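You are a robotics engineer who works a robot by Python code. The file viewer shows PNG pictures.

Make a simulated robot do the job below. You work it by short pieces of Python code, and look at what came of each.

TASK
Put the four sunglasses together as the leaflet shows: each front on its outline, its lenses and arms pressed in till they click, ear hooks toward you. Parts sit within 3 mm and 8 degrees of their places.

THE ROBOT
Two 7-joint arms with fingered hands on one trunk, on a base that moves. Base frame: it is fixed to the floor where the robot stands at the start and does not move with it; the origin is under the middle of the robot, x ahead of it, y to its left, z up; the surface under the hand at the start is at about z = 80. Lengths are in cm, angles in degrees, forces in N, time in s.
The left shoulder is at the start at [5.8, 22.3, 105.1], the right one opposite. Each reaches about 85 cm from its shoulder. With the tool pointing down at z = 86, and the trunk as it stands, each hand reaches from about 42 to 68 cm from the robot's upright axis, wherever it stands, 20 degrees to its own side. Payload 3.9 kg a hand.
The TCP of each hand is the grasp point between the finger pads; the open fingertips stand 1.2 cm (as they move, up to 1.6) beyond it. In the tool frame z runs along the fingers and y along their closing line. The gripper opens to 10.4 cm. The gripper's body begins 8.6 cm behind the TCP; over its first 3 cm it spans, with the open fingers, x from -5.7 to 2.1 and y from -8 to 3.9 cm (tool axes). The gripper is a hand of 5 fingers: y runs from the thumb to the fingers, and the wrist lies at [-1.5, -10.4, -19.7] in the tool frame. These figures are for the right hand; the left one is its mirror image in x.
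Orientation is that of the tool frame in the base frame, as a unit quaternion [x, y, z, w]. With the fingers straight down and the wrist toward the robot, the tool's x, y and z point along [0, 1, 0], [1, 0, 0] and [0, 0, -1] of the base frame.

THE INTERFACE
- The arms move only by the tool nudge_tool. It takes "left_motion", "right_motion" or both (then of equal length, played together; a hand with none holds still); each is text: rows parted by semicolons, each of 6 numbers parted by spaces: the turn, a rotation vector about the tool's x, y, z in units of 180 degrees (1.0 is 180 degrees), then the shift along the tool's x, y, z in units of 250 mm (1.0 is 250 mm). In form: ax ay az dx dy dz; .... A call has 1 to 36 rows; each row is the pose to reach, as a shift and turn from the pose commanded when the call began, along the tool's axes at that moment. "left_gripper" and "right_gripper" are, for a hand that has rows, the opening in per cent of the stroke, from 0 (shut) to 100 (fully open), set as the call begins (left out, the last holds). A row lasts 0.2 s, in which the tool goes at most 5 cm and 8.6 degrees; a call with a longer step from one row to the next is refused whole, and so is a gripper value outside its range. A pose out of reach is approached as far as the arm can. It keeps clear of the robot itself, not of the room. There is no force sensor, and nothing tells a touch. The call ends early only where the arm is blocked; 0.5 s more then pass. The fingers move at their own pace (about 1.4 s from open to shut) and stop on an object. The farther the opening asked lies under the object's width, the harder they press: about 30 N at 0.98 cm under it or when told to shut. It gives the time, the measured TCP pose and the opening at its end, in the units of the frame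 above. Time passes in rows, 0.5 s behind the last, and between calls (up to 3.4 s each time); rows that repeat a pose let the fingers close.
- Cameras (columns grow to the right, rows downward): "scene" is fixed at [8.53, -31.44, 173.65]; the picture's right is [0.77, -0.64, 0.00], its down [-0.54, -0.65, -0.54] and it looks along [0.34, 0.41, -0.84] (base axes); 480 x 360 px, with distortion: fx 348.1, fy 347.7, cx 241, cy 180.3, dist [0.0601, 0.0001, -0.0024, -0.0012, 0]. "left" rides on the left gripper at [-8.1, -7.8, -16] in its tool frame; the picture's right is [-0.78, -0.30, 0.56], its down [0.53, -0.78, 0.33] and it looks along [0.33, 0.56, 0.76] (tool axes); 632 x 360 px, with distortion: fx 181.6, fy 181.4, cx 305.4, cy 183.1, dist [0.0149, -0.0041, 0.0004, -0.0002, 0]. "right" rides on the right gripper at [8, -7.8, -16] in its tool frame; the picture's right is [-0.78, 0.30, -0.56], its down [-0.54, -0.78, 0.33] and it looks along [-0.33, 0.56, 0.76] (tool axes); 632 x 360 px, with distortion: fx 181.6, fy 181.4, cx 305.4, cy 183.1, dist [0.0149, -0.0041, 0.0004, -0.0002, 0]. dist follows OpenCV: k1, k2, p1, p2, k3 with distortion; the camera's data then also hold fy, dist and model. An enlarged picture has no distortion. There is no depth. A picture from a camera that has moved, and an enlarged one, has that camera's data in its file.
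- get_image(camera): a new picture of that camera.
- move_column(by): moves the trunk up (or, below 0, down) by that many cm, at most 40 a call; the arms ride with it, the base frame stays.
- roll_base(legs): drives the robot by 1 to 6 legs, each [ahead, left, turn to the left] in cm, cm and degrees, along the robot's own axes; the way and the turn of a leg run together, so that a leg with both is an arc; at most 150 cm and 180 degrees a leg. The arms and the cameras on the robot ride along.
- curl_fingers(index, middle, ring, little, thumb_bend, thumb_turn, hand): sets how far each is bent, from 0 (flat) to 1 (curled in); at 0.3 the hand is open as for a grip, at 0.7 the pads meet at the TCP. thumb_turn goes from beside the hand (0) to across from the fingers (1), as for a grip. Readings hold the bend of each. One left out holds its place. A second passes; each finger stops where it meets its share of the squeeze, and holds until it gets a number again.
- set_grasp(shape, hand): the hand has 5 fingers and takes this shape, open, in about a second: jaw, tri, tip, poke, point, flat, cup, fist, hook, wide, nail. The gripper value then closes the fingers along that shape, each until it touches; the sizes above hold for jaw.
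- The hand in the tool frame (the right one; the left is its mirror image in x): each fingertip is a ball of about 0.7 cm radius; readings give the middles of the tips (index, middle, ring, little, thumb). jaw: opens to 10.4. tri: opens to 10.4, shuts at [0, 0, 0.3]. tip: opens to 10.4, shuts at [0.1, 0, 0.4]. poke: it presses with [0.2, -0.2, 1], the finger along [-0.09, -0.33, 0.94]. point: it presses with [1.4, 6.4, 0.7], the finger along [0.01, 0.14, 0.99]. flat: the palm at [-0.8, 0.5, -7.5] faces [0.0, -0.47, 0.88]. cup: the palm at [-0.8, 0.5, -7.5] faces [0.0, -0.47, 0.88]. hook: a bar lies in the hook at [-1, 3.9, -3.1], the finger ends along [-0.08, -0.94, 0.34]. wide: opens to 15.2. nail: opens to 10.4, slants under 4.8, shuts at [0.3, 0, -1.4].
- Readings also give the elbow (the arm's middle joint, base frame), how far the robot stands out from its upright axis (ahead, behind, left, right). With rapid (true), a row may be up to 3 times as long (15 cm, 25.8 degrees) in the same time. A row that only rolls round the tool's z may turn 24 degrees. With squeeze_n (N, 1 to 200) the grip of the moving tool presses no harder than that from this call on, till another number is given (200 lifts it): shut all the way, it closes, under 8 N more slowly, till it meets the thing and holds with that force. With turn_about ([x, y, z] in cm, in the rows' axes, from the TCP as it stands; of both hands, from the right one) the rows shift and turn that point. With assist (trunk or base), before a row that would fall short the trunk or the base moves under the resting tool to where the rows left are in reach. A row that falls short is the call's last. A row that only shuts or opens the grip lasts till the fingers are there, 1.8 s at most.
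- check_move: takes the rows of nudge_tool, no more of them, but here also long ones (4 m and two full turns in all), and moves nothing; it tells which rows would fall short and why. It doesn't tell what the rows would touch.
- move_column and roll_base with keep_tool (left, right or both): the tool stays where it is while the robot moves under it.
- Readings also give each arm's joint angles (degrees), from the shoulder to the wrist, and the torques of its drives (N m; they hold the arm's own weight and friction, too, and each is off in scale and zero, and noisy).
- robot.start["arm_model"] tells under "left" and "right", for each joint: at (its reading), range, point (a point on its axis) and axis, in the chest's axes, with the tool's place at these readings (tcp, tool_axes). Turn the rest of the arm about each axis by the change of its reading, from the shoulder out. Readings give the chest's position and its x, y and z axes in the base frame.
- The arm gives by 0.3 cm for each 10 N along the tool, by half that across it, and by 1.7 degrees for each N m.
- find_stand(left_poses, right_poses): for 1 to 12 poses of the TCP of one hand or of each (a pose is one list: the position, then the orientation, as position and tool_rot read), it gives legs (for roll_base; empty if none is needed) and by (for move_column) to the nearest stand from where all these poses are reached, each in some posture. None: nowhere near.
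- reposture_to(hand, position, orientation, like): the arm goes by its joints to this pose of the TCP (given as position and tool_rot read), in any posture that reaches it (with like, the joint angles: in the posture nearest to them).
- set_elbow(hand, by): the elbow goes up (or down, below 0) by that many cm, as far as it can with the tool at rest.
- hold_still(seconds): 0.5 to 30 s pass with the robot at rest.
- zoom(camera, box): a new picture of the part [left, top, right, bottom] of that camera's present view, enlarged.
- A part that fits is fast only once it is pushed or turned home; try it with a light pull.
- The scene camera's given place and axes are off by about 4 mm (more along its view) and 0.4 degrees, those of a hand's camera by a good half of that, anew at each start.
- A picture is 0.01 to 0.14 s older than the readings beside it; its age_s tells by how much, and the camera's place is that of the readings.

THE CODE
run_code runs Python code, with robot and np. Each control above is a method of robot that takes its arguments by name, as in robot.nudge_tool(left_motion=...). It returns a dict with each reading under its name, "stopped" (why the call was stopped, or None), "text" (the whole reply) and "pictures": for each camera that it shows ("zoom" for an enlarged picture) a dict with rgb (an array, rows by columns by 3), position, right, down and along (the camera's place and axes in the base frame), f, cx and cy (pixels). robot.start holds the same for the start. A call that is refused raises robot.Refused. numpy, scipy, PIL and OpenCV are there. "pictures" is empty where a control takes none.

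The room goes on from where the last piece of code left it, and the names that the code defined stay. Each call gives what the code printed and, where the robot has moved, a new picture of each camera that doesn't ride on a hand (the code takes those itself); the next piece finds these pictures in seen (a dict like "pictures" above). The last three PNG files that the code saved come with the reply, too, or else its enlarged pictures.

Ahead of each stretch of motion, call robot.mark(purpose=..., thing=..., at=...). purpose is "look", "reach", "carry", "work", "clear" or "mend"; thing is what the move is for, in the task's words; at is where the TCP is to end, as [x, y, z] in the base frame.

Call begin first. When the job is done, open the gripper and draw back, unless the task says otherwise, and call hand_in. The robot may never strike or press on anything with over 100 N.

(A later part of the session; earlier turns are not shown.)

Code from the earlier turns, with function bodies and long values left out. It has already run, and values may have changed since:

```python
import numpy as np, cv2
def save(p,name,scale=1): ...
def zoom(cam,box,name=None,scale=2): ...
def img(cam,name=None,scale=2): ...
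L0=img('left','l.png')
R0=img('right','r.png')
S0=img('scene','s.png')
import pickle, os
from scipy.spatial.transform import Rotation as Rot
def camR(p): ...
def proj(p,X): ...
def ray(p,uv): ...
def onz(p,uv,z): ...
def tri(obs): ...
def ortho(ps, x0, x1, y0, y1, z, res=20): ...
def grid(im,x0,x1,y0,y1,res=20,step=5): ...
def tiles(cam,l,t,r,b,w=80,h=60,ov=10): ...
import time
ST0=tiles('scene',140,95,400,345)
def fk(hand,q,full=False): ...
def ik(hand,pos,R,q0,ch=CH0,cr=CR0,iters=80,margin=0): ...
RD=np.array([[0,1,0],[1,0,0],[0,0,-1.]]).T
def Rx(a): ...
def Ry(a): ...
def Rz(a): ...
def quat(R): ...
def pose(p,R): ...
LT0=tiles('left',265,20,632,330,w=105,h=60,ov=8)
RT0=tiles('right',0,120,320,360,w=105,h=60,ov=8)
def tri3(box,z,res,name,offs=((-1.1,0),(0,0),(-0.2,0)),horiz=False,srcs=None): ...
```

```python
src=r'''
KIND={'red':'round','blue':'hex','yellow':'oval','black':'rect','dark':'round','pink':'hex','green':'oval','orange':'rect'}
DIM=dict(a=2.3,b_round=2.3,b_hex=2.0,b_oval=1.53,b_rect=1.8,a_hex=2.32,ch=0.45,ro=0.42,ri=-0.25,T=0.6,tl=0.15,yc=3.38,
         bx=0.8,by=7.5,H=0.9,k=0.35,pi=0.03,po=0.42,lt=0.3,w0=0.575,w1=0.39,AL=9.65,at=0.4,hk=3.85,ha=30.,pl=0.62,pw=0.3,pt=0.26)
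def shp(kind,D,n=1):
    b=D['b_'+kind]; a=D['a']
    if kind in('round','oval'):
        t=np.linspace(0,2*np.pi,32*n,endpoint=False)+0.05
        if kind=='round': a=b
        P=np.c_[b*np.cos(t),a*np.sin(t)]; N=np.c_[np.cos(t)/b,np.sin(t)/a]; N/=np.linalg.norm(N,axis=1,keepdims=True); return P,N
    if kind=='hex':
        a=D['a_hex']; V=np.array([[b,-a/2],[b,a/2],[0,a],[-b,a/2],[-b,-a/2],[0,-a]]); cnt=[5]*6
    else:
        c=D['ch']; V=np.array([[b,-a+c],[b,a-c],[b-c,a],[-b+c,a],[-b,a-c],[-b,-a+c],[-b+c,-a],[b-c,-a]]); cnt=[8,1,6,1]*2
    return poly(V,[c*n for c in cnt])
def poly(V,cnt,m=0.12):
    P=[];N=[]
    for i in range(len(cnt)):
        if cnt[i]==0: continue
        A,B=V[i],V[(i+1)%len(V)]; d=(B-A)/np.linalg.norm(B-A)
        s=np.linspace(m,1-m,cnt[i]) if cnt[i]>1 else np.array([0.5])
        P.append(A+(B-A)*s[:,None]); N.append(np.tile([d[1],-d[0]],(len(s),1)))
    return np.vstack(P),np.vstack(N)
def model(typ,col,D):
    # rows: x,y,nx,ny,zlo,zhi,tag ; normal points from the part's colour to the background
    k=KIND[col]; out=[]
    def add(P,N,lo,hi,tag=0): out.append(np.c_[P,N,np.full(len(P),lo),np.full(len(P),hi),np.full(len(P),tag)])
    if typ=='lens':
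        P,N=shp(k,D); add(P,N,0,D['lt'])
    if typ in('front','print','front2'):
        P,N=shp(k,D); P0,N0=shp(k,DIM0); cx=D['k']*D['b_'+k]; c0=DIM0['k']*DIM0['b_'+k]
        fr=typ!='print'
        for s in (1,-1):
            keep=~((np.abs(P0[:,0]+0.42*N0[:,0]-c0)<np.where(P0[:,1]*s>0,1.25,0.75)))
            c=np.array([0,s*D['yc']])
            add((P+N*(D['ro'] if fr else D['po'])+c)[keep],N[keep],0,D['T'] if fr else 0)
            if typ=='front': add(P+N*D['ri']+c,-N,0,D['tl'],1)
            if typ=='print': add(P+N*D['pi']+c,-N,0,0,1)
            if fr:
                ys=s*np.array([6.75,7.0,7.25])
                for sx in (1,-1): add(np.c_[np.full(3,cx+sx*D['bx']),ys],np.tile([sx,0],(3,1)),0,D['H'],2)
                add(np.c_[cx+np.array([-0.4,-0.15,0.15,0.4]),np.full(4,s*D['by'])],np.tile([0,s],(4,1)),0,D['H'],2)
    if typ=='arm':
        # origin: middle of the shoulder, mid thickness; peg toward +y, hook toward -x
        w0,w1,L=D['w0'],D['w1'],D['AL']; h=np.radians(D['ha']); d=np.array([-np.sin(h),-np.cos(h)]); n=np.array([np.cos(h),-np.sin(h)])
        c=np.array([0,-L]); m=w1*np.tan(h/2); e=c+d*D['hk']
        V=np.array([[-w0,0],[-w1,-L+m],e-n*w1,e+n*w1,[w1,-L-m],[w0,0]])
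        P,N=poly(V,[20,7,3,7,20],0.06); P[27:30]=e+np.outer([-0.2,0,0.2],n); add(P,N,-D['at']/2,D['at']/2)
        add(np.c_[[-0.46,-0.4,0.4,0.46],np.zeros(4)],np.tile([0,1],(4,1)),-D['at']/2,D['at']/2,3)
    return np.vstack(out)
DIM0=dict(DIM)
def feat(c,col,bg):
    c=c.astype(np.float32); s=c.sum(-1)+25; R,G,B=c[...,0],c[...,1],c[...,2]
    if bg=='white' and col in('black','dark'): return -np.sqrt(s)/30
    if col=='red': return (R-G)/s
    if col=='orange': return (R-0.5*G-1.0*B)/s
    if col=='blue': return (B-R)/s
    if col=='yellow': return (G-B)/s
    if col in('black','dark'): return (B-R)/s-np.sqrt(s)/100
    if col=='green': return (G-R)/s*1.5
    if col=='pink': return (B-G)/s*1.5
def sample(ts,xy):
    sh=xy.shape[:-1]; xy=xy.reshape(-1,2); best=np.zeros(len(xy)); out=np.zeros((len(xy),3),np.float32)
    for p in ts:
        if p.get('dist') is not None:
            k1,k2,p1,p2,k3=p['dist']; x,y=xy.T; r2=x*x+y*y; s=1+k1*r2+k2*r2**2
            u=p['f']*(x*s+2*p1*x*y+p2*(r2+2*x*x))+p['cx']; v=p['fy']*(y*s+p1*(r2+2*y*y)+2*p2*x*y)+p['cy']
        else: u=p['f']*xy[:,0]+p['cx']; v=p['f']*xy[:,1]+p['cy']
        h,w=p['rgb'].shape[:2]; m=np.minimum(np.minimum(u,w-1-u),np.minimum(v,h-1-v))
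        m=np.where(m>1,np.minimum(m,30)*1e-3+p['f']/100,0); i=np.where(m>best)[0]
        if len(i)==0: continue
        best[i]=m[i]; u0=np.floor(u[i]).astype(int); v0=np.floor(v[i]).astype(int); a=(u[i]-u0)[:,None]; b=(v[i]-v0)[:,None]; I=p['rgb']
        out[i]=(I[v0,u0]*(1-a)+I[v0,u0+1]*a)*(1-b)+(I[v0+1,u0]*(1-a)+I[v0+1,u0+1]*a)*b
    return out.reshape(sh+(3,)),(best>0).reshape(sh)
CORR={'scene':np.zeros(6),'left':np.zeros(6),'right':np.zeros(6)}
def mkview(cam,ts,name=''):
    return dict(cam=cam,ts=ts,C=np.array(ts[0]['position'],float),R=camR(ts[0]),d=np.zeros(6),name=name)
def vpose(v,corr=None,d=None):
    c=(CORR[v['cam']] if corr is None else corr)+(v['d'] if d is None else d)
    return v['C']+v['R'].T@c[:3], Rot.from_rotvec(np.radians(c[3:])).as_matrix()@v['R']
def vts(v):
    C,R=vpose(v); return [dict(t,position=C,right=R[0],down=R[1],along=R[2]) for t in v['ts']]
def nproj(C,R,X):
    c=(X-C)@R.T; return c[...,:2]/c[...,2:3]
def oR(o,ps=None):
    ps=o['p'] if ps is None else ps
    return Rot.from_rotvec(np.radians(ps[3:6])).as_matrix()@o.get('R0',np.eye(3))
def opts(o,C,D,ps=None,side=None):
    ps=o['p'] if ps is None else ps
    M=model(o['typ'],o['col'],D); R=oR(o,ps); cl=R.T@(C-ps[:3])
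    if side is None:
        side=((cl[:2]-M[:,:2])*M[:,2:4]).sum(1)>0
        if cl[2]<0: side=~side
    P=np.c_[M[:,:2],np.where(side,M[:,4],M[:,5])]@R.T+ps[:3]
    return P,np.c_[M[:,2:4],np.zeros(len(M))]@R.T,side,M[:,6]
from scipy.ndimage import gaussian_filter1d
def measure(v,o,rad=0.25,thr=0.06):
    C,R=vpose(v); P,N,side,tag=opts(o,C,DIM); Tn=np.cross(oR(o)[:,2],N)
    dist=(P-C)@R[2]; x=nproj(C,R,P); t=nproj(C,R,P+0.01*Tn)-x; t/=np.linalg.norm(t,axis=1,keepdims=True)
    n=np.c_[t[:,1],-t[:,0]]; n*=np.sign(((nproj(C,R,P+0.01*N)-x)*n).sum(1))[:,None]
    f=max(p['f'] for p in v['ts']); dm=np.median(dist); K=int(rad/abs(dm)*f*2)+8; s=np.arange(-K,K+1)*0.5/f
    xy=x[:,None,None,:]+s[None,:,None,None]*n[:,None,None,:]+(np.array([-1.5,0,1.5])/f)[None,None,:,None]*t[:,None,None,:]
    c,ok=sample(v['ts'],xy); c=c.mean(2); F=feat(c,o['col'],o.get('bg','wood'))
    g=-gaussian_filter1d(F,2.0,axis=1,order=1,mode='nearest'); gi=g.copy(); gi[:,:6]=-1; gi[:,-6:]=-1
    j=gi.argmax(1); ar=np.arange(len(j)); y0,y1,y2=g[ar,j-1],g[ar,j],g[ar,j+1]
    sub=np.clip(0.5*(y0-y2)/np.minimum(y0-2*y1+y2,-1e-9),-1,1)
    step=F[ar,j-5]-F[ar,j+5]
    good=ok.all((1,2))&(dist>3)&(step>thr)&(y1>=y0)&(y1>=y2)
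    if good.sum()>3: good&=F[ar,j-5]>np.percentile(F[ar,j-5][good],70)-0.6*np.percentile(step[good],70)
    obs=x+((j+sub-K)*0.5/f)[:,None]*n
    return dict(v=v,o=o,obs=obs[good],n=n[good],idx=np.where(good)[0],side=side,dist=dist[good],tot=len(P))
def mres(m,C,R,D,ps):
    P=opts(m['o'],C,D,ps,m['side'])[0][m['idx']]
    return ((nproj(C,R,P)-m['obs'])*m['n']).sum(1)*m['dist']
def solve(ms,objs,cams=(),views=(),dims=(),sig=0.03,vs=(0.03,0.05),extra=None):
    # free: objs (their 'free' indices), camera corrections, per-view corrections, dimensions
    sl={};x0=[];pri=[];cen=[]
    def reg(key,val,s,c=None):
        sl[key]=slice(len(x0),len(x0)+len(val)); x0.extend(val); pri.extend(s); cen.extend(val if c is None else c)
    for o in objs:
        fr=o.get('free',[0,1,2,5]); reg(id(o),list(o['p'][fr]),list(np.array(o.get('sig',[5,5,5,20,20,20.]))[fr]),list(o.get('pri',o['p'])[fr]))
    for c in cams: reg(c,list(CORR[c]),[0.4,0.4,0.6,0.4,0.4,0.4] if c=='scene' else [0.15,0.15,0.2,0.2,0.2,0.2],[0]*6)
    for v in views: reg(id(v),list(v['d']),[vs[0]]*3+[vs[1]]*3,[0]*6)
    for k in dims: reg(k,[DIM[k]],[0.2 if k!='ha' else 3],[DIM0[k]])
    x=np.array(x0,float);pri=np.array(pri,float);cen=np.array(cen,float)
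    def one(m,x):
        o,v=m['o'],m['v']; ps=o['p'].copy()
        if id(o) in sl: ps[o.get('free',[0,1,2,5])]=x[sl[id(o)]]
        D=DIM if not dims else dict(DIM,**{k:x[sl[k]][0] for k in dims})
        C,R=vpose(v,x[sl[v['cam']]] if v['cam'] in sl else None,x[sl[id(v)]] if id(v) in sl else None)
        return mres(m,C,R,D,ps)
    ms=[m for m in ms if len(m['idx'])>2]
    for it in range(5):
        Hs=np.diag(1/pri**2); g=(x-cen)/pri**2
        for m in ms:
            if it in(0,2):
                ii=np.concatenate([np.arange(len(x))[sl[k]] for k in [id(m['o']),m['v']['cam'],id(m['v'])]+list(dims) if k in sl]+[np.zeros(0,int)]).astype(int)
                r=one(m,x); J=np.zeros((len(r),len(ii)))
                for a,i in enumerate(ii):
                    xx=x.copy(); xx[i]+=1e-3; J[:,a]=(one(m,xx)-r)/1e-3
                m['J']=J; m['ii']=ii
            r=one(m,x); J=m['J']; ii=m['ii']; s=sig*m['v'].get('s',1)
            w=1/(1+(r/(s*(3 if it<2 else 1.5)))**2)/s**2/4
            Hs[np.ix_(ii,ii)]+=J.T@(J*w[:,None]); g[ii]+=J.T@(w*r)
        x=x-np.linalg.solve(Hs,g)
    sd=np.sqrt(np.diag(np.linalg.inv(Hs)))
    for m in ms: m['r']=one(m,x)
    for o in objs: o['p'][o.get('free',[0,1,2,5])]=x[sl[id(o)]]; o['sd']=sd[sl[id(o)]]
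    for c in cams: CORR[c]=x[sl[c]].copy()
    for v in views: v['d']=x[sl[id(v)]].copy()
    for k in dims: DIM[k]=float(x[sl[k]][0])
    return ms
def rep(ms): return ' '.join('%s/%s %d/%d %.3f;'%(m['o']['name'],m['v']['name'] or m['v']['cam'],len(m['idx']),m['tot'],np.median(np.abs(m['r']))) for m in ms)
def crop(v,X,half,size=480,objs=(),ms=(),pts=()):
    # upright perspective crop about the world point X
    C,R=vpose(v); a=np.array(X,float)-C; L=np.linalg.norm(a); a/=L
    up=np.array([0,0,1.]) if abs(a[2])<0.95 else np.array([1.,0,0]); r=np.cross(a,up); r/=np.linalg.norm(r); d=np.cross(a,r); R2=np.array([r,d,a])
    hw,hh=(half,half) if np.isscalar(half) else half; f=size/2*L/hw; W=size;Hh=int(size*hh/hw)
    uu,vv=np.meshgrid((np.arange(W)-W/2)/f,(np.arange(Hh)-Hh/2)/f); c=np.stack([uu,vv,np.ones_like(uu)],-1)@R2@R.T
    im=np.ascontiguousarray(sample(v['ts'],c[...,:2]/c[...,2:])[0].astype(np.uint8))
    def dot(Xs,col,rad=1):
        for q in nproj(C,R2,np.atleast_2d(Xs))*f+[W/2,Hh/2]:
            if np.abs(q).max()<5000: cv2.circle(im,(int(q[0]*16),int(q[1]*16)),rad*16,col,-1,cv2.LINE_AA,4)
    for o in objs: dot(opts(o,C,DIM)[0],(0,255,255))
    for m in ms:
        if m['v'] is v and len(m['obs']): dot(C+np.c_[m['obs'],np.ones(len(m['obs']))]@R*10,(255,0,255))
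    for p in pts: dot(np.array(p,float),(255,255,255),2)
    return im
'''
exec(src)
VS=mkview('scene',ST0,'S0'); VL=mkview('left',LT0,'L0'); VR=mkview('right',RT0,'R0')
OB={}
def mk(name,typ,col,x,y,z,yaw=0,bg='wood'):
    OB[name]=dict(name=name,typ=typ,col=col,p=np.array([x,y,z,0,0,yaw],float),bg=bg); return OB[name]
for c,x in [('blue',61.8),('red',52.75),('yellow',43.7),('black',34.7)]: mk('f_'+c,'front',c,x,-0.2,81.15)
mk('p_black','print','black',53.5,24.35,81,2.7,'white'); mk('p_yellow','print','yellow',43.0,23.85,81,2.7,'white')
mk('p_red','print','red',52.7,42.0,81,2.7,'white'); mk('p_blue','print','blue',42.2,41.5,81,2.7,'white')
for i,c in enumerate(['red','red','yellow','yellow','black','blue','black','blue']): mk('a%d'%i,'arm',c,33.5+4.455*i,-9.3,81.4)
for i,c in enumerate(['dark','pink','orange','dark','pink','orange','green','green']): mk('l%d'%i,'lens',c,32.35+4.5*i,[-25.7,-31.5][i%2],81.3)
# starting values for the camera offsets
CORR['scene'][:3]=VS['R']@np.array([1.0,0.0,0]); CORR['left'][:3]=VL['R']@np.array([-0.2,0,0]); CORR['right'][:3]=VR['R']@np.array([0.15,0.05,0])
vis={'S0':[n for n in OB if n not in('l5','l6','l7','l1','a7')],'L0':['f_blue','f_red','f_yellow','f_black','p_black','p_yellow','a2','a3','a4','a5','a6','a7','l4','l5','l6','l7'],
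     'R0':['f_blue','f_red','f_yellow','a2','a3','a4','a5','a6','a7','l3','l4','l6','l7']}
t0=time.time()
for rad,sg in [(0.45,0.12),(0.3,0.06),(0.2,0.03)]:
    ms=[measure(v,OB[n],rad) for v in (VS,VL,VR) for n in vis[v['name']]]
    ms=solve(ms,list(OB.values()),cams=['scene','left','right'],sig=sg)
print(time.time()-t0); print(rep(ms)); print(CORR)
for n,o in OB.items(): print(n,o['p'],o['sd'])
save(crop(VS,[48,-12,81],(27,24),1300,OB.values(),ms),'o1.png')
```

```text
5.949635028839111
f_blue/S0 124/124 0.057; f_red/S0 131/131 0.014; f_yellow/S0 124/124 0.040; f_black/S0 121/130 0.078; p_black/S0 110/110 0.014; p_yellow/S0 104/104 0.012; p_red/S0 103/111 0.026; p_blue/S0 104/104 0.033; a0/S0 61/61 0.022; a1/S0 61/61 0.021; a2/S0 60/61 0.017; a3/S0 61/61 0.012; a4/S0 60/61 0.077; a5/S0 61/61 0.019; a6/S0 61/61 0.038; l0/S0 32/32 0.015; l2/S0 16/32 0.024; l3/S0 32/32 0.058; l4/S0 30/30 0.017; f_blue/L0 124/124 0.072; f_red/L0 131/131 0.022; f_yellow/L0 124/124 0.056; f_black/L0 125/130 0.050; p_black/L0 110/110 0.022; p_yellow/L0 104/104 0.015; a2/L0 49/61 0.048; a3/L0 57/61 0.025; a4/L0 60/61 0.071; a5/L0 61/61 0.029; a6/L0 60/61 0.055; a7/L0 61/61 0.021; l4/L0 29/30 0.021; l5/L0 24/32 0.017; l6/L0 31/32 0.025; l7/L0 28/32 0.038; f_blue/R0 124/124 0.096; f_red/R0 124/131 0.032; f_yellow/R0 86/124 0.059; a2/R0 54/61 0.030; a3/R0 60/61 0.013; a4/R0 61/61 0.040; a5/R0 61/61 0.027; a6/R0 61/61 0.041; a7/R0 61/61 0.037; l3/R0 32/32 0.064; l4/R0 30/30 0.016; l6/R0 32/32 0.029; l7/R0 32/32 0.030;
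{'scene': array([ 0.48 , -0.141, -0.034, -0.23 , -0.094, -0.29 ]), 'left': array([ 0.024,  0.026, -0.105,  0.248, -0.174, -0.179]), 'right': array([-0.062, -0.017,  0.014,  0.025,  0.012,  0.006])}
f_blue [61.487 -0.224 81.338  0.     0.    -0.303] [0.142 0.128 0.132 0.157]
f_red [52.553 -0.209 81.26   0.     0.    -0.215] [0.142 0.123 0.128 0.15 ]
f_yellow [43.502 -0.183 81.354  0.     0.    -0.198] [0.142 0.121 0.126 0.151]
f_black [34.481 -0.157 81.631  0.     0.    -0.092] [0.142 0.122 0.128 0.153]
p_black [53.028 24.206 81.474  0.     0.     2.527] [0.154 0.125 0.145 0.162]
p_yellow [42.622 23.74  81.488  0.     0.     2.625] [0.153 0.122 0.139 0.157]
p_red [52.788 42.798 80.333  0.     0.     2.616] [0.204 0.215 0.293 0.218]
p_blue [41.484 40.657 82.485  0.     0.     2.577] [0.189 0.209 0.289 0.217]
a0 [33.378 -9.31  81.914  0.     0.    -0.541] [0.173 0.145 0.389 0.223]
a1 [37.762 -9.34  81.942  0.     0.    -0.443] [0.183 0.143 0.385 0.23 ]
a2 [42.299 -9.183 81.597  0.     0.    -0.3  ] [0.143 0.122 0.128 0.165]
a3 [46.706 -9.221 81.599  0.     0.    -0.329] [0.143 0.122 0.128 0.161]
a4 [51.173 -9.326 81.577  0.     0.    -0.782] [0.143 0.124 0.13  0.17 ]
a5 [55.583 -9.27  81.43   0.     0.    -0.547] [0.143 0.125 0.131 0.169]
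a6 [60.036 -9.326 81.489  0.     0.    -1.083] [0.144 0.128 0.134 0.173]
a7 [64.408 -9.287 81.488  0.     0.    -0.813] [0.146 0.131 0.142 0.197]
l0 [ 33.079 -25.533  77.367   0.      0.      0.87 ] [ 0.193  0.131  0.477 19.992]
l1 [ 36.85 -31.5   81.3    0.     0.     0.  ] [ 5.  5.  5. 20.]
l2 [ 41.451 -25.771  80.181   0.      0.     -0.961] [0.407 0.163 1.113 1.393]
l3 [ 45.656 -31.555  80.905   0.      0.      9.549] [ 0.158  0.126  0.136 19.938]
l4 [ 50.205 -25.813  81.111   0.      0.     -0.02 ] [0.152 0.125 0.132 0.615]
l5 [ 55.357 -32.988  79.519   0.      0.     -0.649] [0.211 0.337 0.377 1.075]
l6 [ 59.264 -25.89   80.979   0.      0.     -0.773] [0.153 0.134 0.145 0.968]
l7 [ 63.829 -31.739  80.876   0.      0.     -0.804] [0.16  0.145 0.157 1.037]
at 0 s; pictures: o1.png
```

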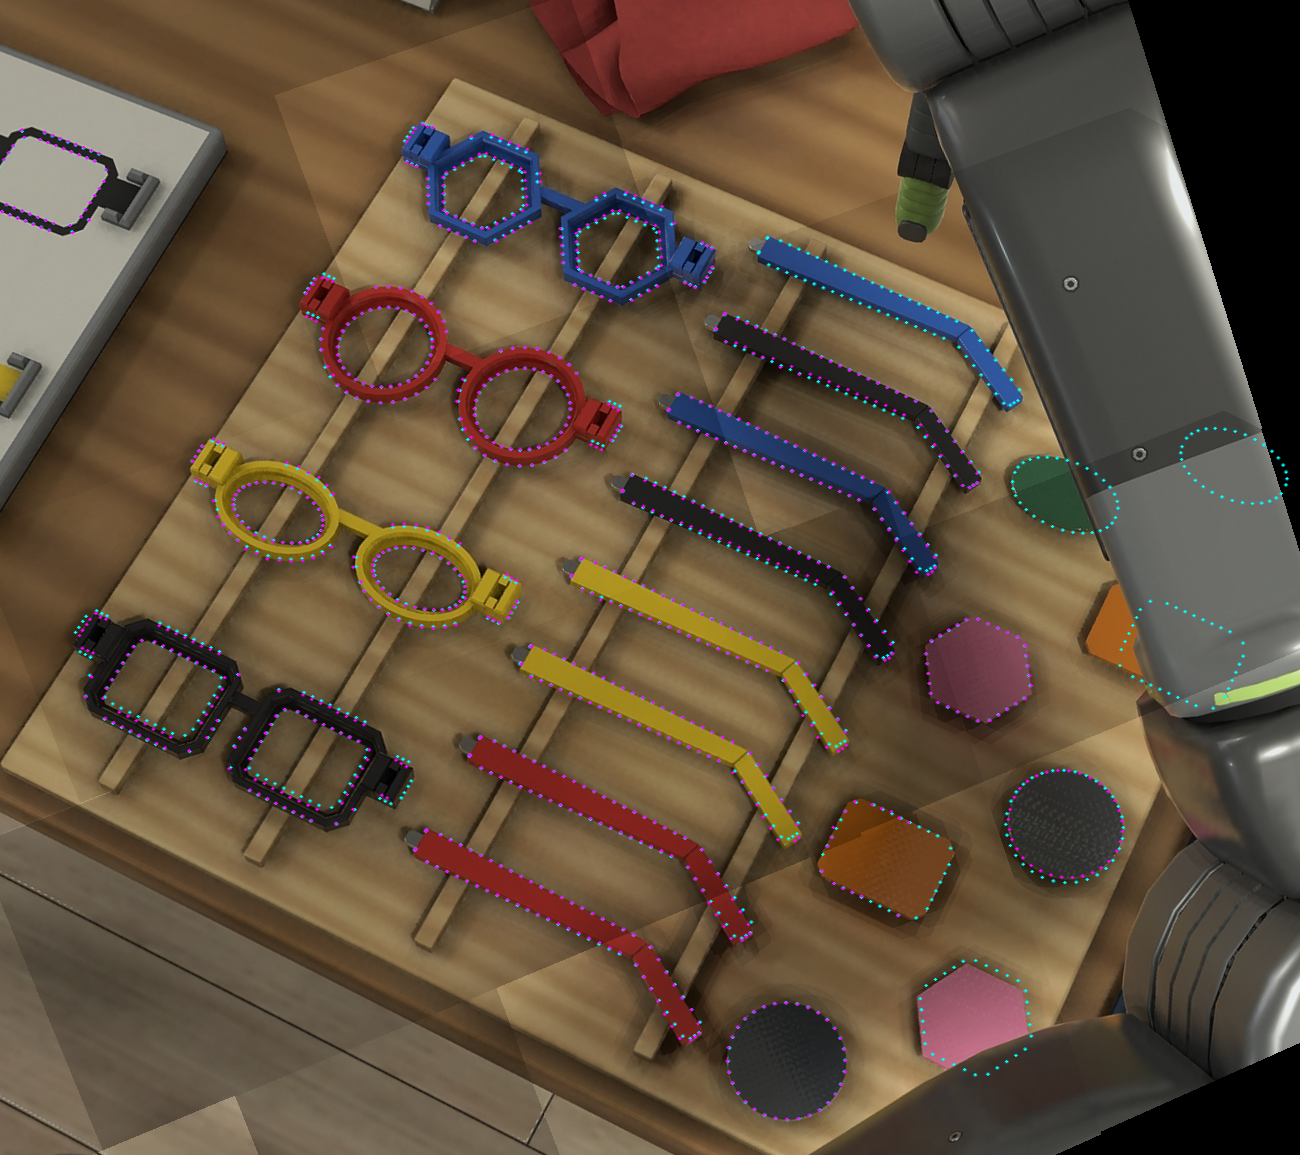

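```python
_model0=model
def model(typ,col,D):
    suf='@'+col; E={k[:-len(suf)]:v for k,v in D.items() if k.endswith(suf)}
    return _model0(typ,col,dict(D,**E) if E else D)
def opts(o,C,D,ps=None,side=None):
    ps=o['p'] if ps is None else ps
    M=model(o['typ'],o['col'],D); R=oR(o,ps); t=ps[:3]+[0,0,D[o['zk']] if o.get('zk') else 0]; cl=R.T@(C-t)
    if side is None:
        side=((cl[:2]-M[:,:2])*M[:,2:4]).sum(1)>0
        if cl[2]<0: side=~side
    P=np.c_[M[:,:2],np.where(side,M[:,4],M[:,5])]@R.T+t
    return P,np.c_[M[:,2:4],np.zeros(len(M))]@R.T,side,M[:,6]
def opos(o): return o['p'][:3]+[0,0,DIM[o['zk']] if o.get('zk') else 0]
def adddim(k,val=None):
    DIM[k]=DIM0[k]=DIM[k.split('@')[0]] if val is None else val; return k
for k,z in [('zfront',81.3),('zprint',81.45),('zarm',81.55),('zlens',81.1)]: adddim(k,z)
fd=['zfront','zprint','zarm','zlens','T','H','lt','at','yc','by','AL','hk','ha','tl']
for c in ['red','blue','yellow','black']:
    fd+=[adddim(k+'@'+c) for k in ['ro','ri','po','pi','k','bx','w0','w1','b_'+KIND[c]] if not(c=='red' and k.startswith('b_'))]
fd+=[adddim('b_round@dark'),adddim('b_hex@pink'),adddim('a_hex@pink'),adddim('a@green'),adddim('b_oval@green'),adddim('a@orange'),adddim('b_rect@orange'),'ch']
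for n,o in OB.items():
    if n.startswith('p_') or n in('l0','l2','l5','a0','a1'):
        o['p'][:3]=onz(vts(VL if n=='l5' else VS)[0],proj(vts(VL if n=='l5' else VS)[0],o['p'][:3]),DIM['z'+o['typ']])
    o['zk']='z'+o['typ']; o['p'][2]=0; o['free']=[0,1,5]
    if o['col']=='dark': o['free']=[0,1]; o['p'][5]=0
OB['l1']['p'][:2]=[36.7,-31.5]; OB['l5']['p'][:2]=[54.7,-31.65]
t0=time.time()
for rad,sg in [(0.25,0.05),(0.2,0.025)]:
    ms=[measure(v,OB[n],rad) for v in (VS,VL,VR) for n in vis[v['name']]]
    ms=solve(ms,list(OB.values()),cams=['scene','left','right'],dims=fd,sig=sg)
print(time.time()-t0); print(rep(ms)); print(CORR); print({k:round(DIM[k],3) for k in fd})
for n,o in OB.items(): print(n,opos(o),o['p'][5].round(2))
save(crop(VR,[55,-12,81],(24,16),1400,OB.values(),ms),'o1.png')
```

```text
11.612022638320923
f_blue/S0 124/124 0.008; f_red/S0 131/131 0.009; f_yellow/S0 124/124 0.028; f_black/S0 124/130 0.035; p_black/S0 110/110 0.007; p_yellow/S0 104/104 0.005; p_red/S0 103/111 0.005; p_blue/S0 104/104 0.004; a0/S0 61/61 0.009; a1/S0 61/61 0.008; a2/S0 61/61 0.011; a3/S0 61/61 0.014; a4/S0 61/61 0.028; a5/S0 61/61 0.007; a6/S0 61/61 0.021; l0/S0 32/32 0.008; l2/S0 17/32 0.023; l3/S0 32/32 0.007; l4/S0 30/30 0.008; f_blue/L0 124/124 0.013; f_red/L0 131/131 0.013; f_yellow/L0 124/124 0.023; f_black/L0 130/130 0.017; p_black/L0 110/110 0.006; p_yellow/L0 104/104 0.006; a2/L0 49/61 0.024; a3/L0 58/61 0.018; a4/L0 61/61 0.016; a5/L0 61/61 0.010; a6/L0 60/61 0.023; a7/L0 61/61 0.016; l4/L0 30/30 0.013; l5/L0 22/32 0.010; l6/L0 32/32 0.007; l7/L0 32/32 0.008; f_blue/R0 124/124 0.011; f_red/R0 131/131 0.011; f_yellow/R0 85/124 0.019; a2/R0 55/61 0.016; a3/R0 61/61 0.032; a4/R0 61/61 0.039; a5/R0 61/61 0.013; a6/R0 61/61 0.012; a7/R0 61/61 0.011; l3/R0 32/32 0.004; l4/R0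 30/30 0.008; l6/R0 32/32 0.008; l7/R0 32/32 0.018;
{'scene': array([ 0.162,  0.104,  0.121, -0.329, -0.332, -0.078]), 'left': array([ 0.011,  0.038, -0.016,  0.161, -0.245, -0.057]), 'right': array([ 0.   , -0.028,  0.013, -0.086, -0.083,  0.022])}
{'zfront': 81.253, 'zprint': 81.288, 'zarm': 81.531, 'zlens': 81.367, 'T': 0.643, 'H': 1.009, 'lt': 0.033, 'at': 0.262, 'yc': 3.364, 'by': 7.367, 'AL': 9.698, 'hk': 3.989, 'ha': 33.255, 'tl': 0.167, 'ro@red': 0.397, 'ri@red': -0.241, 'po@red': 0.377, 'pi@red': -0.018, 'k@red': 0.259, 'bx@red': 0.779, 'w0@red': 0.591, 'w1@red': 0.401, 'ro@blue': 0.482, 'ri@blue': -0.154, 'po@blue': 0.485, 'pi@blue': 0.066, 'k@blue': 0.29, 'bx@blue': 0.781, 'w0@blue': 0.615, 'w1@blue': 0.441, 'b_hex@blue': 2.005, 'ro@yellow': 0.477, 'ri@yellow': -0.206, 'po@yellow': 0.444, 'pi@yellow': 0.028, 'k@yellow': 0.383, 'bx@yellow': 0.798, 'w0@yellow': 0.602, 'w1@yellow': 0.419, 'b_oval@yellow': 1.534, 'ro@black': 0.431, 'ri@black': -0.152, 'po@black': 0.458, 'pi@black': 0.039, 'k@black': 0.328, 'bx@black': 0.756, 'w0@black': 0.545, 'w1@black': 0.361, 'b_rect@black': 1.794, 'b_round@dark': 2.233, 'b_hex@pink': 2.05, 'a_hex@pink': 2.38, 'a@green': 2.286, 'b_oval@green': 1.528, 'a@orange': 2.406, 'b_rect@orange': 1.78, 'ch': 0.402}
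f_blue [61.7   -0.291 81.253] -0.11
f_red [52.655 -0.287 81.253] -0.1
f_yellow [43.622 -0.274 81.253] -0.07
f_black [34.578 -0.259 81.253] -0.06
p_black [53.169 24.171 81.288] 2.62
p_yellow [42.741 23.686 81.288] 2.69
p_red [52.354 41.831 81.288] 2.67
p_blue [41.93  41.346 81.288] 2.7
a0 [33.548 -9.296 81.531] 0.01
a1 [37.961 -9.316 81.531] 0.04
a2 [42.404 -9.272 81.531] -0.02
a3 [46.811 -9.298 81.531] -0.03
a4 [51.255 -9.366 81.531] 0.02
a5 [55.639 -9.338 81.531] -0.17
a6 [60.117 -9.348 81.531] -0.19
a7 [64.486 -9.341 81.531] -0.26
l0 [ 32.238 -25.859  81.367] 0.0
l1 [ 36.7   -31.5    81.367] 0.0
l2 [ 41.236 -26.033  81.367] -0.27
l3 [ 45.777 -31.606  81.367] 0.0
l4 [ 50.307 -25.877  81.367] 0.01
l5 [ 54.832 -31.599  81.367] -0.64
l6 [ 59.352 -25.909  81.367] -0.33
l7 [ 63.867 -31.664  81.367] -0.44
at 0 s; pictures: o1.png
```

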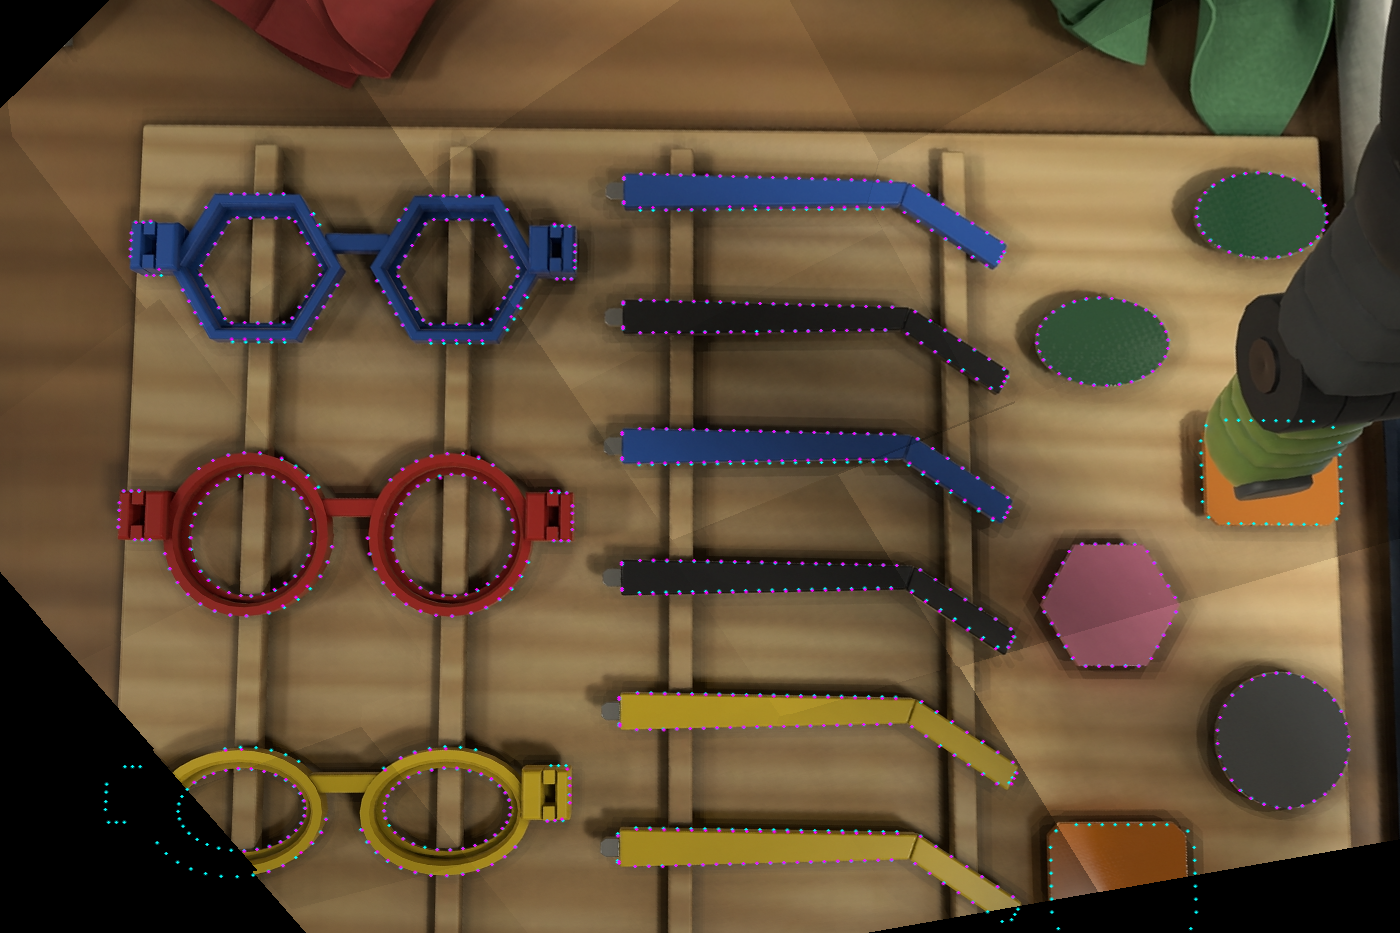

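```python
src2=r'''
from scipy.spatial.transform import Slerp
ST=dict(robot.start); LOG=[]
def upd(r):
    ST.update({k:v for k,v in r.items() if k!='pictures'}); return r
def cur(hand='left'): return np.array(ST[hand+'_position'],float),Rot.from_quat(ST[hand+'_tool_rot']).as_matrix()
def plan(p0,R0,wps,vmax=4.4,wmax=7.6,acc=1.3,vend=0.5,blend=6.0,vstart=0.0):
    # wps: (position, rotation or None[, speed limit on the way to it]); corners are rounded
    P=[np.array(p0,float)];Q=[R0];V=[]
    for w in wps:
        P.append(np.array(w[0],float)); Q.append(Q[-1] if w[1] is None else w[1]); V.append(w[2] if len(w)>2 else vmax)
    n=len(P)-1; L=[max(np.linalg.norm(P[i+1]-P[i]),np.degrees(Rot.from_matrix(Q[i].T@Q[i+1]).magnitude())*vmax/wmax*0.5,1e-4) for i in range(n)]
    S=np.r_[0,np.cumsum(L)]; sl=Slerp(S,Rot.from_matrix(np.array(Q))); s=np.linspace(0,S[-1],1500); A=np.array(P)
    lin=lambda u:np.stack([np.interp(u,S,A[:,k]) for k in range(3)],-1)
    X=lin(s); Rs=sl(np.clip(s,0,S[-1])).as_quat()
    for i in range(1,n):
        b=min(blend,0.5*L[i-1],0.5*L[i]); m=np.abs(s-S[i])<b; t=((s[m]-S[i]+b)/(2*b))[:,None]
        if not m.any(): continue
        X[m]=(1-t)**2*lin(S[i]-b)+2*t*(1-t)*A[i]+t**2*lin(S[i]+b)
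        Ri=sl(S[i]); ra=(Ri.inv()*sl(max(S[i]-b,0))).as_rotvec(); rb=(Ri.inv()*sl(min(S[i]+b,S[-1]))).as_rotvec()
        Rs[m]=(Ri*Rot.from_rotvec((1-t)**2*ra+t**2*rb)).as_quat()
    Rs=Rot.from_quat(Rs); ds=np.maximum(np.maximum(np.linalg.norm(np.diff(X,axis=0),axis=1),np.degrees((Rs[:-1].inv()*Rs[1:]).magnitude())*vmax/wmax),1e-9)
    v=np.array(V,float)[np.clip(np.searchsorted(S,s,side='right')-1,0,n-1)]; v[0]=min(v[0],max(vstart,0.3)); v[-1]=min(v[-1],vend)
    for i in range(1,len(v)): v[i]=min(v[i],np.sqrt(v[i-1]**2+2*acc*ds[i-1]))
    for i in range(len(v)-2,-1,-1): v[i]=min(v[i],np.sqrt(v[i+1]**2+2*acc*0.8*ds[i]))
    T=np.r_[0,np.cumsum(2*ds/(v[1:]+v[:-1]))]; N=max(1,int(np.ceil(T[-1]-1e-6))); idx=np.interp(np.arange(1,N+1)*T[-1]/N,T,np.arange(len(T)))
    return [(np.array([np.interp(i,np.arange(len(T)),X[:,k]) for k in range(3)]),Rs[int(round(i))].as_matrix()) for i in idx]
def rows(p0,R0,poses):
    return '; '.join(' '.join('%.6f'%a for a in np.r_[Rot.from_matrix(R0.T@R).as_rotvec()/np.pi,R0.T@(p-p0)/25]) for p,R in poses)
def brief(hand='left'):
    p,R=cur(hand); print(hand,'t',ST['time_s'],'pos',p,'rot',np.degrees(Rot.from_matrix(R@RD.T).as_rotvec()).round(2),'w',ST[hand+'_gripper_width'],'stop',ST.get('stopped'),'q',ST[hand+'_joint angles'])
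CMD={h:cur(h) for h in('left','right')}
def go(wps,hand='left',grip=None,pre=0,post=0,check=False,sq=None,base=None,**kw):
    p0,R0=CMD[hand] if base is None else base
    poses=[(p0,R0)]*pre+(plan(p0,R0,wps,**kw) if wps else []); poses+=[poses[-1] if poses else (p0,R0)]*post
    a={hand+'_motion':rows(p0,R0,poses)}
    if check: r=robot.check_move(**a); print(len(poses),'rows:',r['text']); return r
    if grip is not None: a[hand+'_gripper']=float(np.clip(grip/10.4*100,0,100))
    if sq is not None: a['squeeze_n']=sq
    r=upd(robot.nudge_tool(**a)); CMD[hand]=poses[-1]; LOG.append((hand,poses[-1],{k:v for k,v in r.items() if k!='pictures'})); brief(hand)
    p,R=cur(hand); print('   %d rows; off the command by'%len(poses),p-CMD[hand][0],np.degrees(Rot.from_matrix(R@CMD[hand][1].T).as_rotvec()).round(2))
    if r['stopped']: print(r['text']); raise RuntimeError('stopped')
    return r
def tips(hand='left'):
    p,R=cur(hand); return np.array(ST[hand+'_fingertips'])@R.T+p
def look(cam,pts,name='',w=None,pad=6,base=None):
    # sharp tiles that cover the world points pts
    b=base or img(cam); W,H=(480,360) if cam=='scene' else (632,360); tw,th=(80,60) if cam=='scene' else (105,60)
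    if w: tw,th=w,int(w*H/W)
    v=mkview(cam,[b],name); uv=proj(vts(v)[0],np.array(pts,float).reshape(-1,3))
    uv=uv[(uv[:,0]>-10)&(uv[:,0]<W+10)&(uv[:,1]>-10)&(uv[:,1]<H+10)]; ts=[]
    while len(uv):
        t=uv[:,1].min(); band=uv[uv[:,1]<=t+th-2*pad]; l=band[:,0].min()
        sel=(uv[:,1]<=t+th-2*pad)&(uv[:,0]<=l+tw-2*pad); c=(uv[sel].min(0)+uv[sel].max(0))/2
        x=int(np.clip(c[0]-tw/2,0,W-tw)); y=int(np.clip(c[1]-th/2,0,H-th)); ts.append(zoom(cam,[x,y,x+tw,y+th])); uv=uv[~sel]
    v=mkview(cam,ts+[b],name); v['tcp']=cur(cam) if cam!='scene' else None; return v
def around(X,r,n=5):
    r=np.broadcast_to(r,3); g=np.linspace(-1,1,n); return np.array(X,float)+np.array([[a,b,c] for a in g for b in g for c in(-1,0,1)])*r
def ptsof(*os): return np.vstack([opts(o,np.array([0,0,200.]),DIM)[0] for o in os])
'''
exec(src2)
ALLMS=ms
g=opos(OB['f_yellow'])+[0,3.36-0.2,0]
H=[g[0],g[1],86.5]
go([(H,RD)],check=True)
robot.mark(purpose='reach',thing='yellow front',at=[float(g[0]),float(g[1]),82.4])
r=upd(robot.set_grasp(shape='tri',hand='left')); print(r['text'])
go([(H,RD)],grip=6.0)
print(ST['left_fingertips'],ST['left_bend'])
```

```text
11 rows: every row is in reach
left fingertips at the last pose, as now bent (base frame): [[49.3, 2.3, 86.2], [49.4, 4.0, 86.1], [49.5, 5.7, 86.5], [49.2, 7.2, 88.5], [37.6, 2.9, 86.3]]
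time_s: 0.9
left_position: [43.86, 20.35, 112.46]
left_tool_rot: [0.707, 0.707, -0.002, 0.0]
left_gripper_width: 10.18
left_shape: tri
left_bend: [0.31, 0.3, 0.92, 0.92, 0.3, 0.97]
left_fingertips: [[-0.77, 5.79, 0.27], [0.87, 5.97, 0.42], [2.48, -0.82, -4.98], [3.61, -1.02, -5.59], [-0.04, -5.9, 0.25]]
left_joint angles: [115.7, 45.6, -52.8, 112.0, 84.0, -115.3, 60.3]
left_joint torques: [10.62, -1.61, 6.35, -2.36, -0.45, 0.55, 0.0]
left_elbow: [28.63, 44.46, 113.03]
right_position: [58.85, -19.25, 106.7]
right_tool_rot: [0.707, 0.707, 0.0, 0.0]
right_gripper_width: 10.38
right_shape: jaw
right_bend: [0.3, 0.3, 0.3, 0.3, 0.3, 0.97]
right_fingertips: [[0.64, 5.79, 0.24], [-1.08, 5.93, 0.37], [-2.82, 5.87, 0.02], [-4.3, 5.66, -1.92], [0.0, -5.84, 0.21]]
right_joint angles: [106.2, 36.3, -59.2, 89.6, -114.5, 100.5, -135.7]
right_joint torques: [14.69, -0.54, 7.74, -0.37, -0.43, -0.66, 0.04]
right_elbow: [32.88, -40.12, 109.47]
trunk travel left (down, up): [-17.5, 21.6]
robot x, y, heading: [-0.16, 0.32, 0.0]
stands out: [66.4, 42.3, 52.4, 48.3]
chest position: [2.01, -0.03, 105.76]
chest axes: [[0.9857, 0.0, -0.1687], [0.0, 1.0, -0.0002], [0.1687, 0.0002, 0.9857]]
left t 4.2 pos [43.53  2.77 86.52] rot [-0.08  0.24 -0.08] w 5.97 stop None q [102.4, 25.3, -90.2, 125.4, 56.2, -95.4, 98.4]
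   11 rows; off the command by [-0.092 -0.116  0.02 ] [-0.08  0.24 -0.08]
[[-0.95, 3.72, 0.39], [0.9, 3.74, 0.43], [2.48, -0.77, -5.61], [3.71, -0.88, -6.26], [0.0, -3.8, 0.3]] [0.47, 0.47, 0.95, 0.96, 0.47, 1.0]
at 4 s; pictures: scene
```

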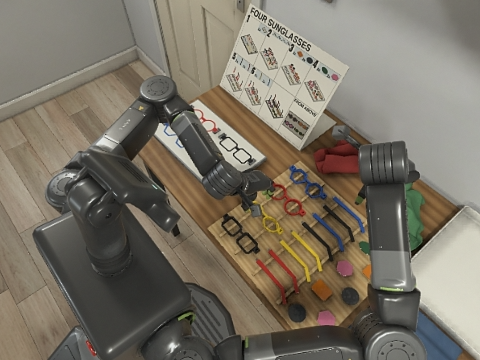

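```python
fr=[OB['f_'+c] for c in('yellow','red','blue','black')]
V1=look('left',np.vstack([ptsof(*fr),ptsof(*[OB['a%d'%i] for i in range(2,8)]),ptsof(OB['p_black'],OB['p_yellow']),around(tips()[0],1.5),around(tips()[4],1.5)]),'L1'); print(len(V1['ts']))
save(V1['ts'][-1],'l.png',2)
V1r=look('right',around(cur()[0],(6,3,4)),'R1')
T=tips()
save(np.hstack([crop(V1,cur()[0]-[0,0,1],7,700,fr,pts=T[[0,1,4]]),crop(V1r,cur()[0]-[0,0,1],7,700,fr,pts=T[[0,1,4]])]),'o1.png')
```

```text
27
at 4 s; pictures: l.png, o1.png
```

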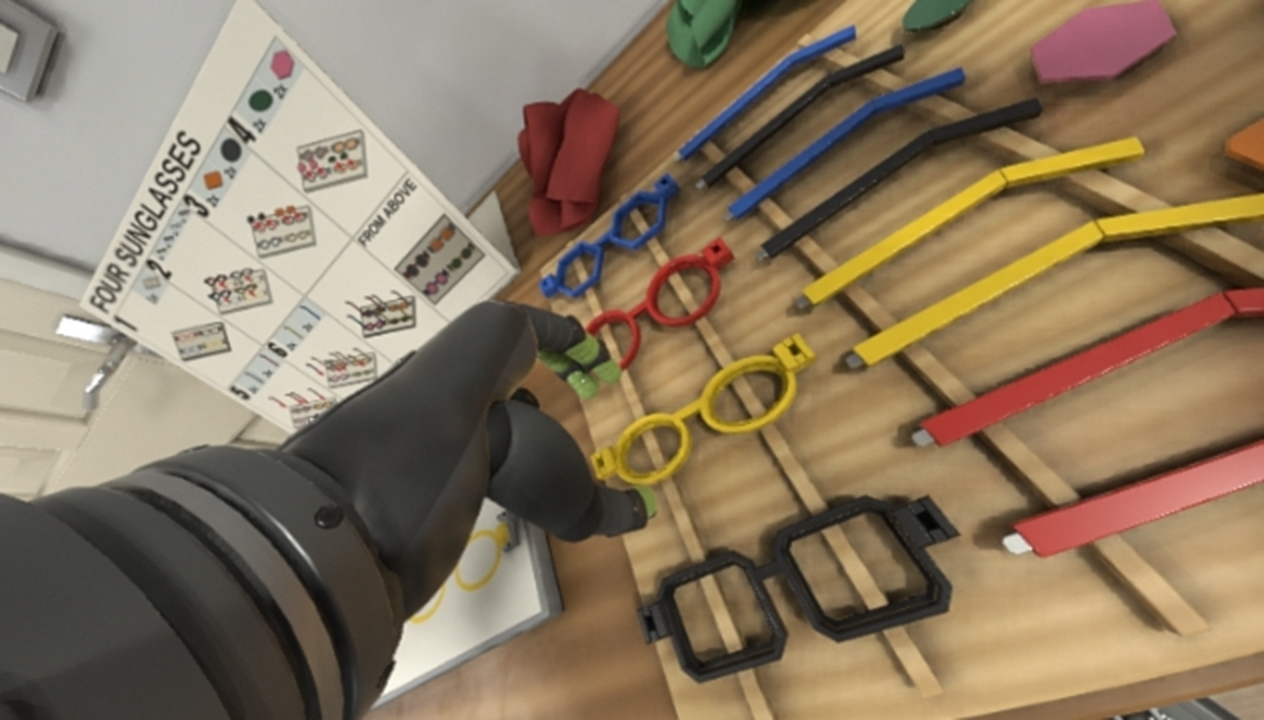

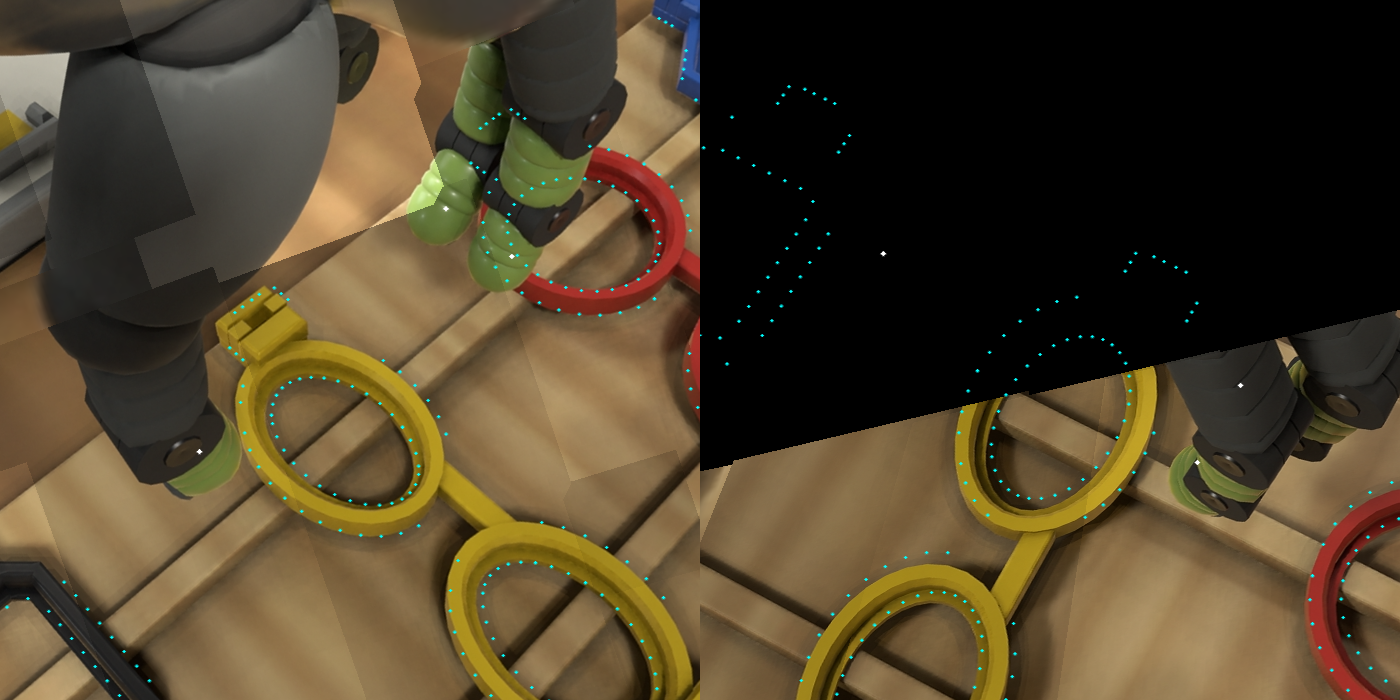

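```python
print({k:v for k,v in ST.items() if k.startswith('right_p') or k.startswith('right_t') or k.startswith('chest') or k.startswith('robot')})
print(VR['C'],V1r['C'],np.degrees(Rot.from_matrix(V1r['R']@VR['R'].T).as_rotvec()))
def reg(v,objs,rads=((0.45,0.12),(0.25,0.04),(0.15,0.02)),vs=(0.1,0.3)):
    for rad,sg in rads:
        m=[measure(v,o,rad) for o in objs]; m=solve(m,[],views=[v],sig=sg,vs=vs)
    return m
m1=reg(V1,[OB[n] for n in['f_yellow','f_red','f_blue','f_black','a2','a3','a4','a5','a6','a7','a1','a0']]); print(V1['d'],rep(m1))
m1r=reg(V1r,[OB[n] for n in['f_yellow','f_red','f_blue','a2','a3','a4','a5','a6','a7']]); print(V1r['d'],rep(m1r))
ALLMS=solve(ALLMS+m1,list(OB.values()),cams=['scene','left','right'],views=[VL,VR,V1],dims=fd,sig=0.025,vs=(0.04,0.12))
print(CORR,VL['d'],VR['d'],V1['d']); print({k:round(DIM[k],3) for k in fd[:14]})
for n,o in OB.items(): print(n,opos(o),o['p'][5].round(2))
save(np.hstack([crop(V1,T[0],2.5,600,pts=T[[0,1,4]]),crop(V1,T[4],2.5,600,pts=T[[0,1,4]])]),'o1.png')
save(np.hstack([crop(V1,opos(OB['l4']),3.5,600,[OB['l4']]),crop(V1,opos(OB['a2']),1.8,600,[OB['a2']])]),'o2.png')
```

```text
{'right_position': [58.86, -19.28, 106.71], 'right_tool_rot': [0.707, 0.707, 0.0, 0.0], 'robot x, y, heading': [-0.16, 0.32, 0.0], 'chest position': [2.06, -0.1, 105.78], 'chest axes': [[0.9859, 0.0001, -0.1676], [0.0, 1.0, 0.0006], [0.1676, -0.0006, 0.9859]]}
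[ 51.08 -11.   122.64] [ 51.04 -11.28 122.49] [ 0.012  0.022 -0.015]
[ 0.08  -0.172  0.077  0.118  0.029 -0.146] f_yellow/L1 120/124 0.016; f_red/L1 100/131 0.013; f_blue/L1 123/124 0.016; f_black/L1 129/130 0.016; a2/L1 52/61 0.028; a3/L1 60/61 0.049; a4/L1 58/61 0.027; a5/L1 61/61 0.030; a6/L1 44/61 0.021; a7/L1 61/61 0.021; a1/L1 33/61 0.066; a0/L1 11/61 0.077;
[-0.104 -0.151 -0.26   0.249 -0.184 -0.151] f_yellow/R1 74/124 0.037; f_red/R1 106/131 0.045; f_blue/R1 104/124 0.053; a2/R1 22/61 0.066; a3/R1 20/61 0.081; a4/R1 15/61 0.015; a5/R1 54/61 0.060; a6/R1 13/61 0.049; a7/R1 55/61 0.061;
{'scene': array([ 0.16 ,  0.142,  0.369, -0.349, -0.321, -0.15 ]), 'left': array([ 0.015, -0.023,  0.065,  0.171, -0.275, -0.143]), 'right': array([-0.069,  0.041,  0.018, -0.032, -0.049, -0.041])} [-0.013  0.031 -0.005  0.023 -0.054  0.   ] [-0.005  0.003  0.001 -0.011 -0.018 -0.015] [ 0.014 -0.033  0.007  0.039 -0.045 -0.052]
{'zfront': 81.292, 'zprint': 81.335, 'zarm': 81.562, 'zlens': 81.421, 'T': 0.647, 'H': 1.014, 'lt': 0.039, 'at': 0.406, 'yc': 3.356, 'by': 7.355, 'AL': 9.633, 'hk': 3.98, 'ha': 33.144, 'tl': 0.194}
f_blue [61.598 -0.282 81.292] -0.2
f_red [52.581 -0.267 81.292] -0.17
f_yellow [43.573 -0.243 81.292] -0.12
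f_black [34.554 -0.22  81.292] -0.11
p_black [53.126 24.128 81.335] 2.55
p_yellow [42.727 23.66  81.335] 2.61
p_red [52.337 41.753 81.335] 2.6
p_blue [41.941 41.282 81.335] 2.63
a0 [33.532 -9.262 81.562] -0.09
a1 [37.947 -9.277 81.562] -0.09
a2 [42.345 -9.246 81.562] -0.1
a3 [46.739 -9.273 81.562] -0.14
a4 [51.186 -9.343 81.562] -0.0
a5 [55.553 -9.313 81.562] -0.21
a6 [60.006 -9.335 81.562] -0.22
a7 [64.364 -9.332 81.562] -0.3
l0 [ 32.193 -25.747  81.421] 0.0
l1 [ 36.7   -31.5    81.421] 0.0
l2 [ 41.162 -25.929  81.421] -0.34
l3 [ 45.68  -31.485  81.421] 0.0
l4 [ 50.203 -25.783  81.421] -0.04
l5 [ 54.71  -31.494  81.421] -0.7
l6 [ 59.219 -25.82   81.421] -0.5
l7 [ 63.709 -31.558  81.421] -0.65
at 4 s; pictures: o1.png, o2.png
```

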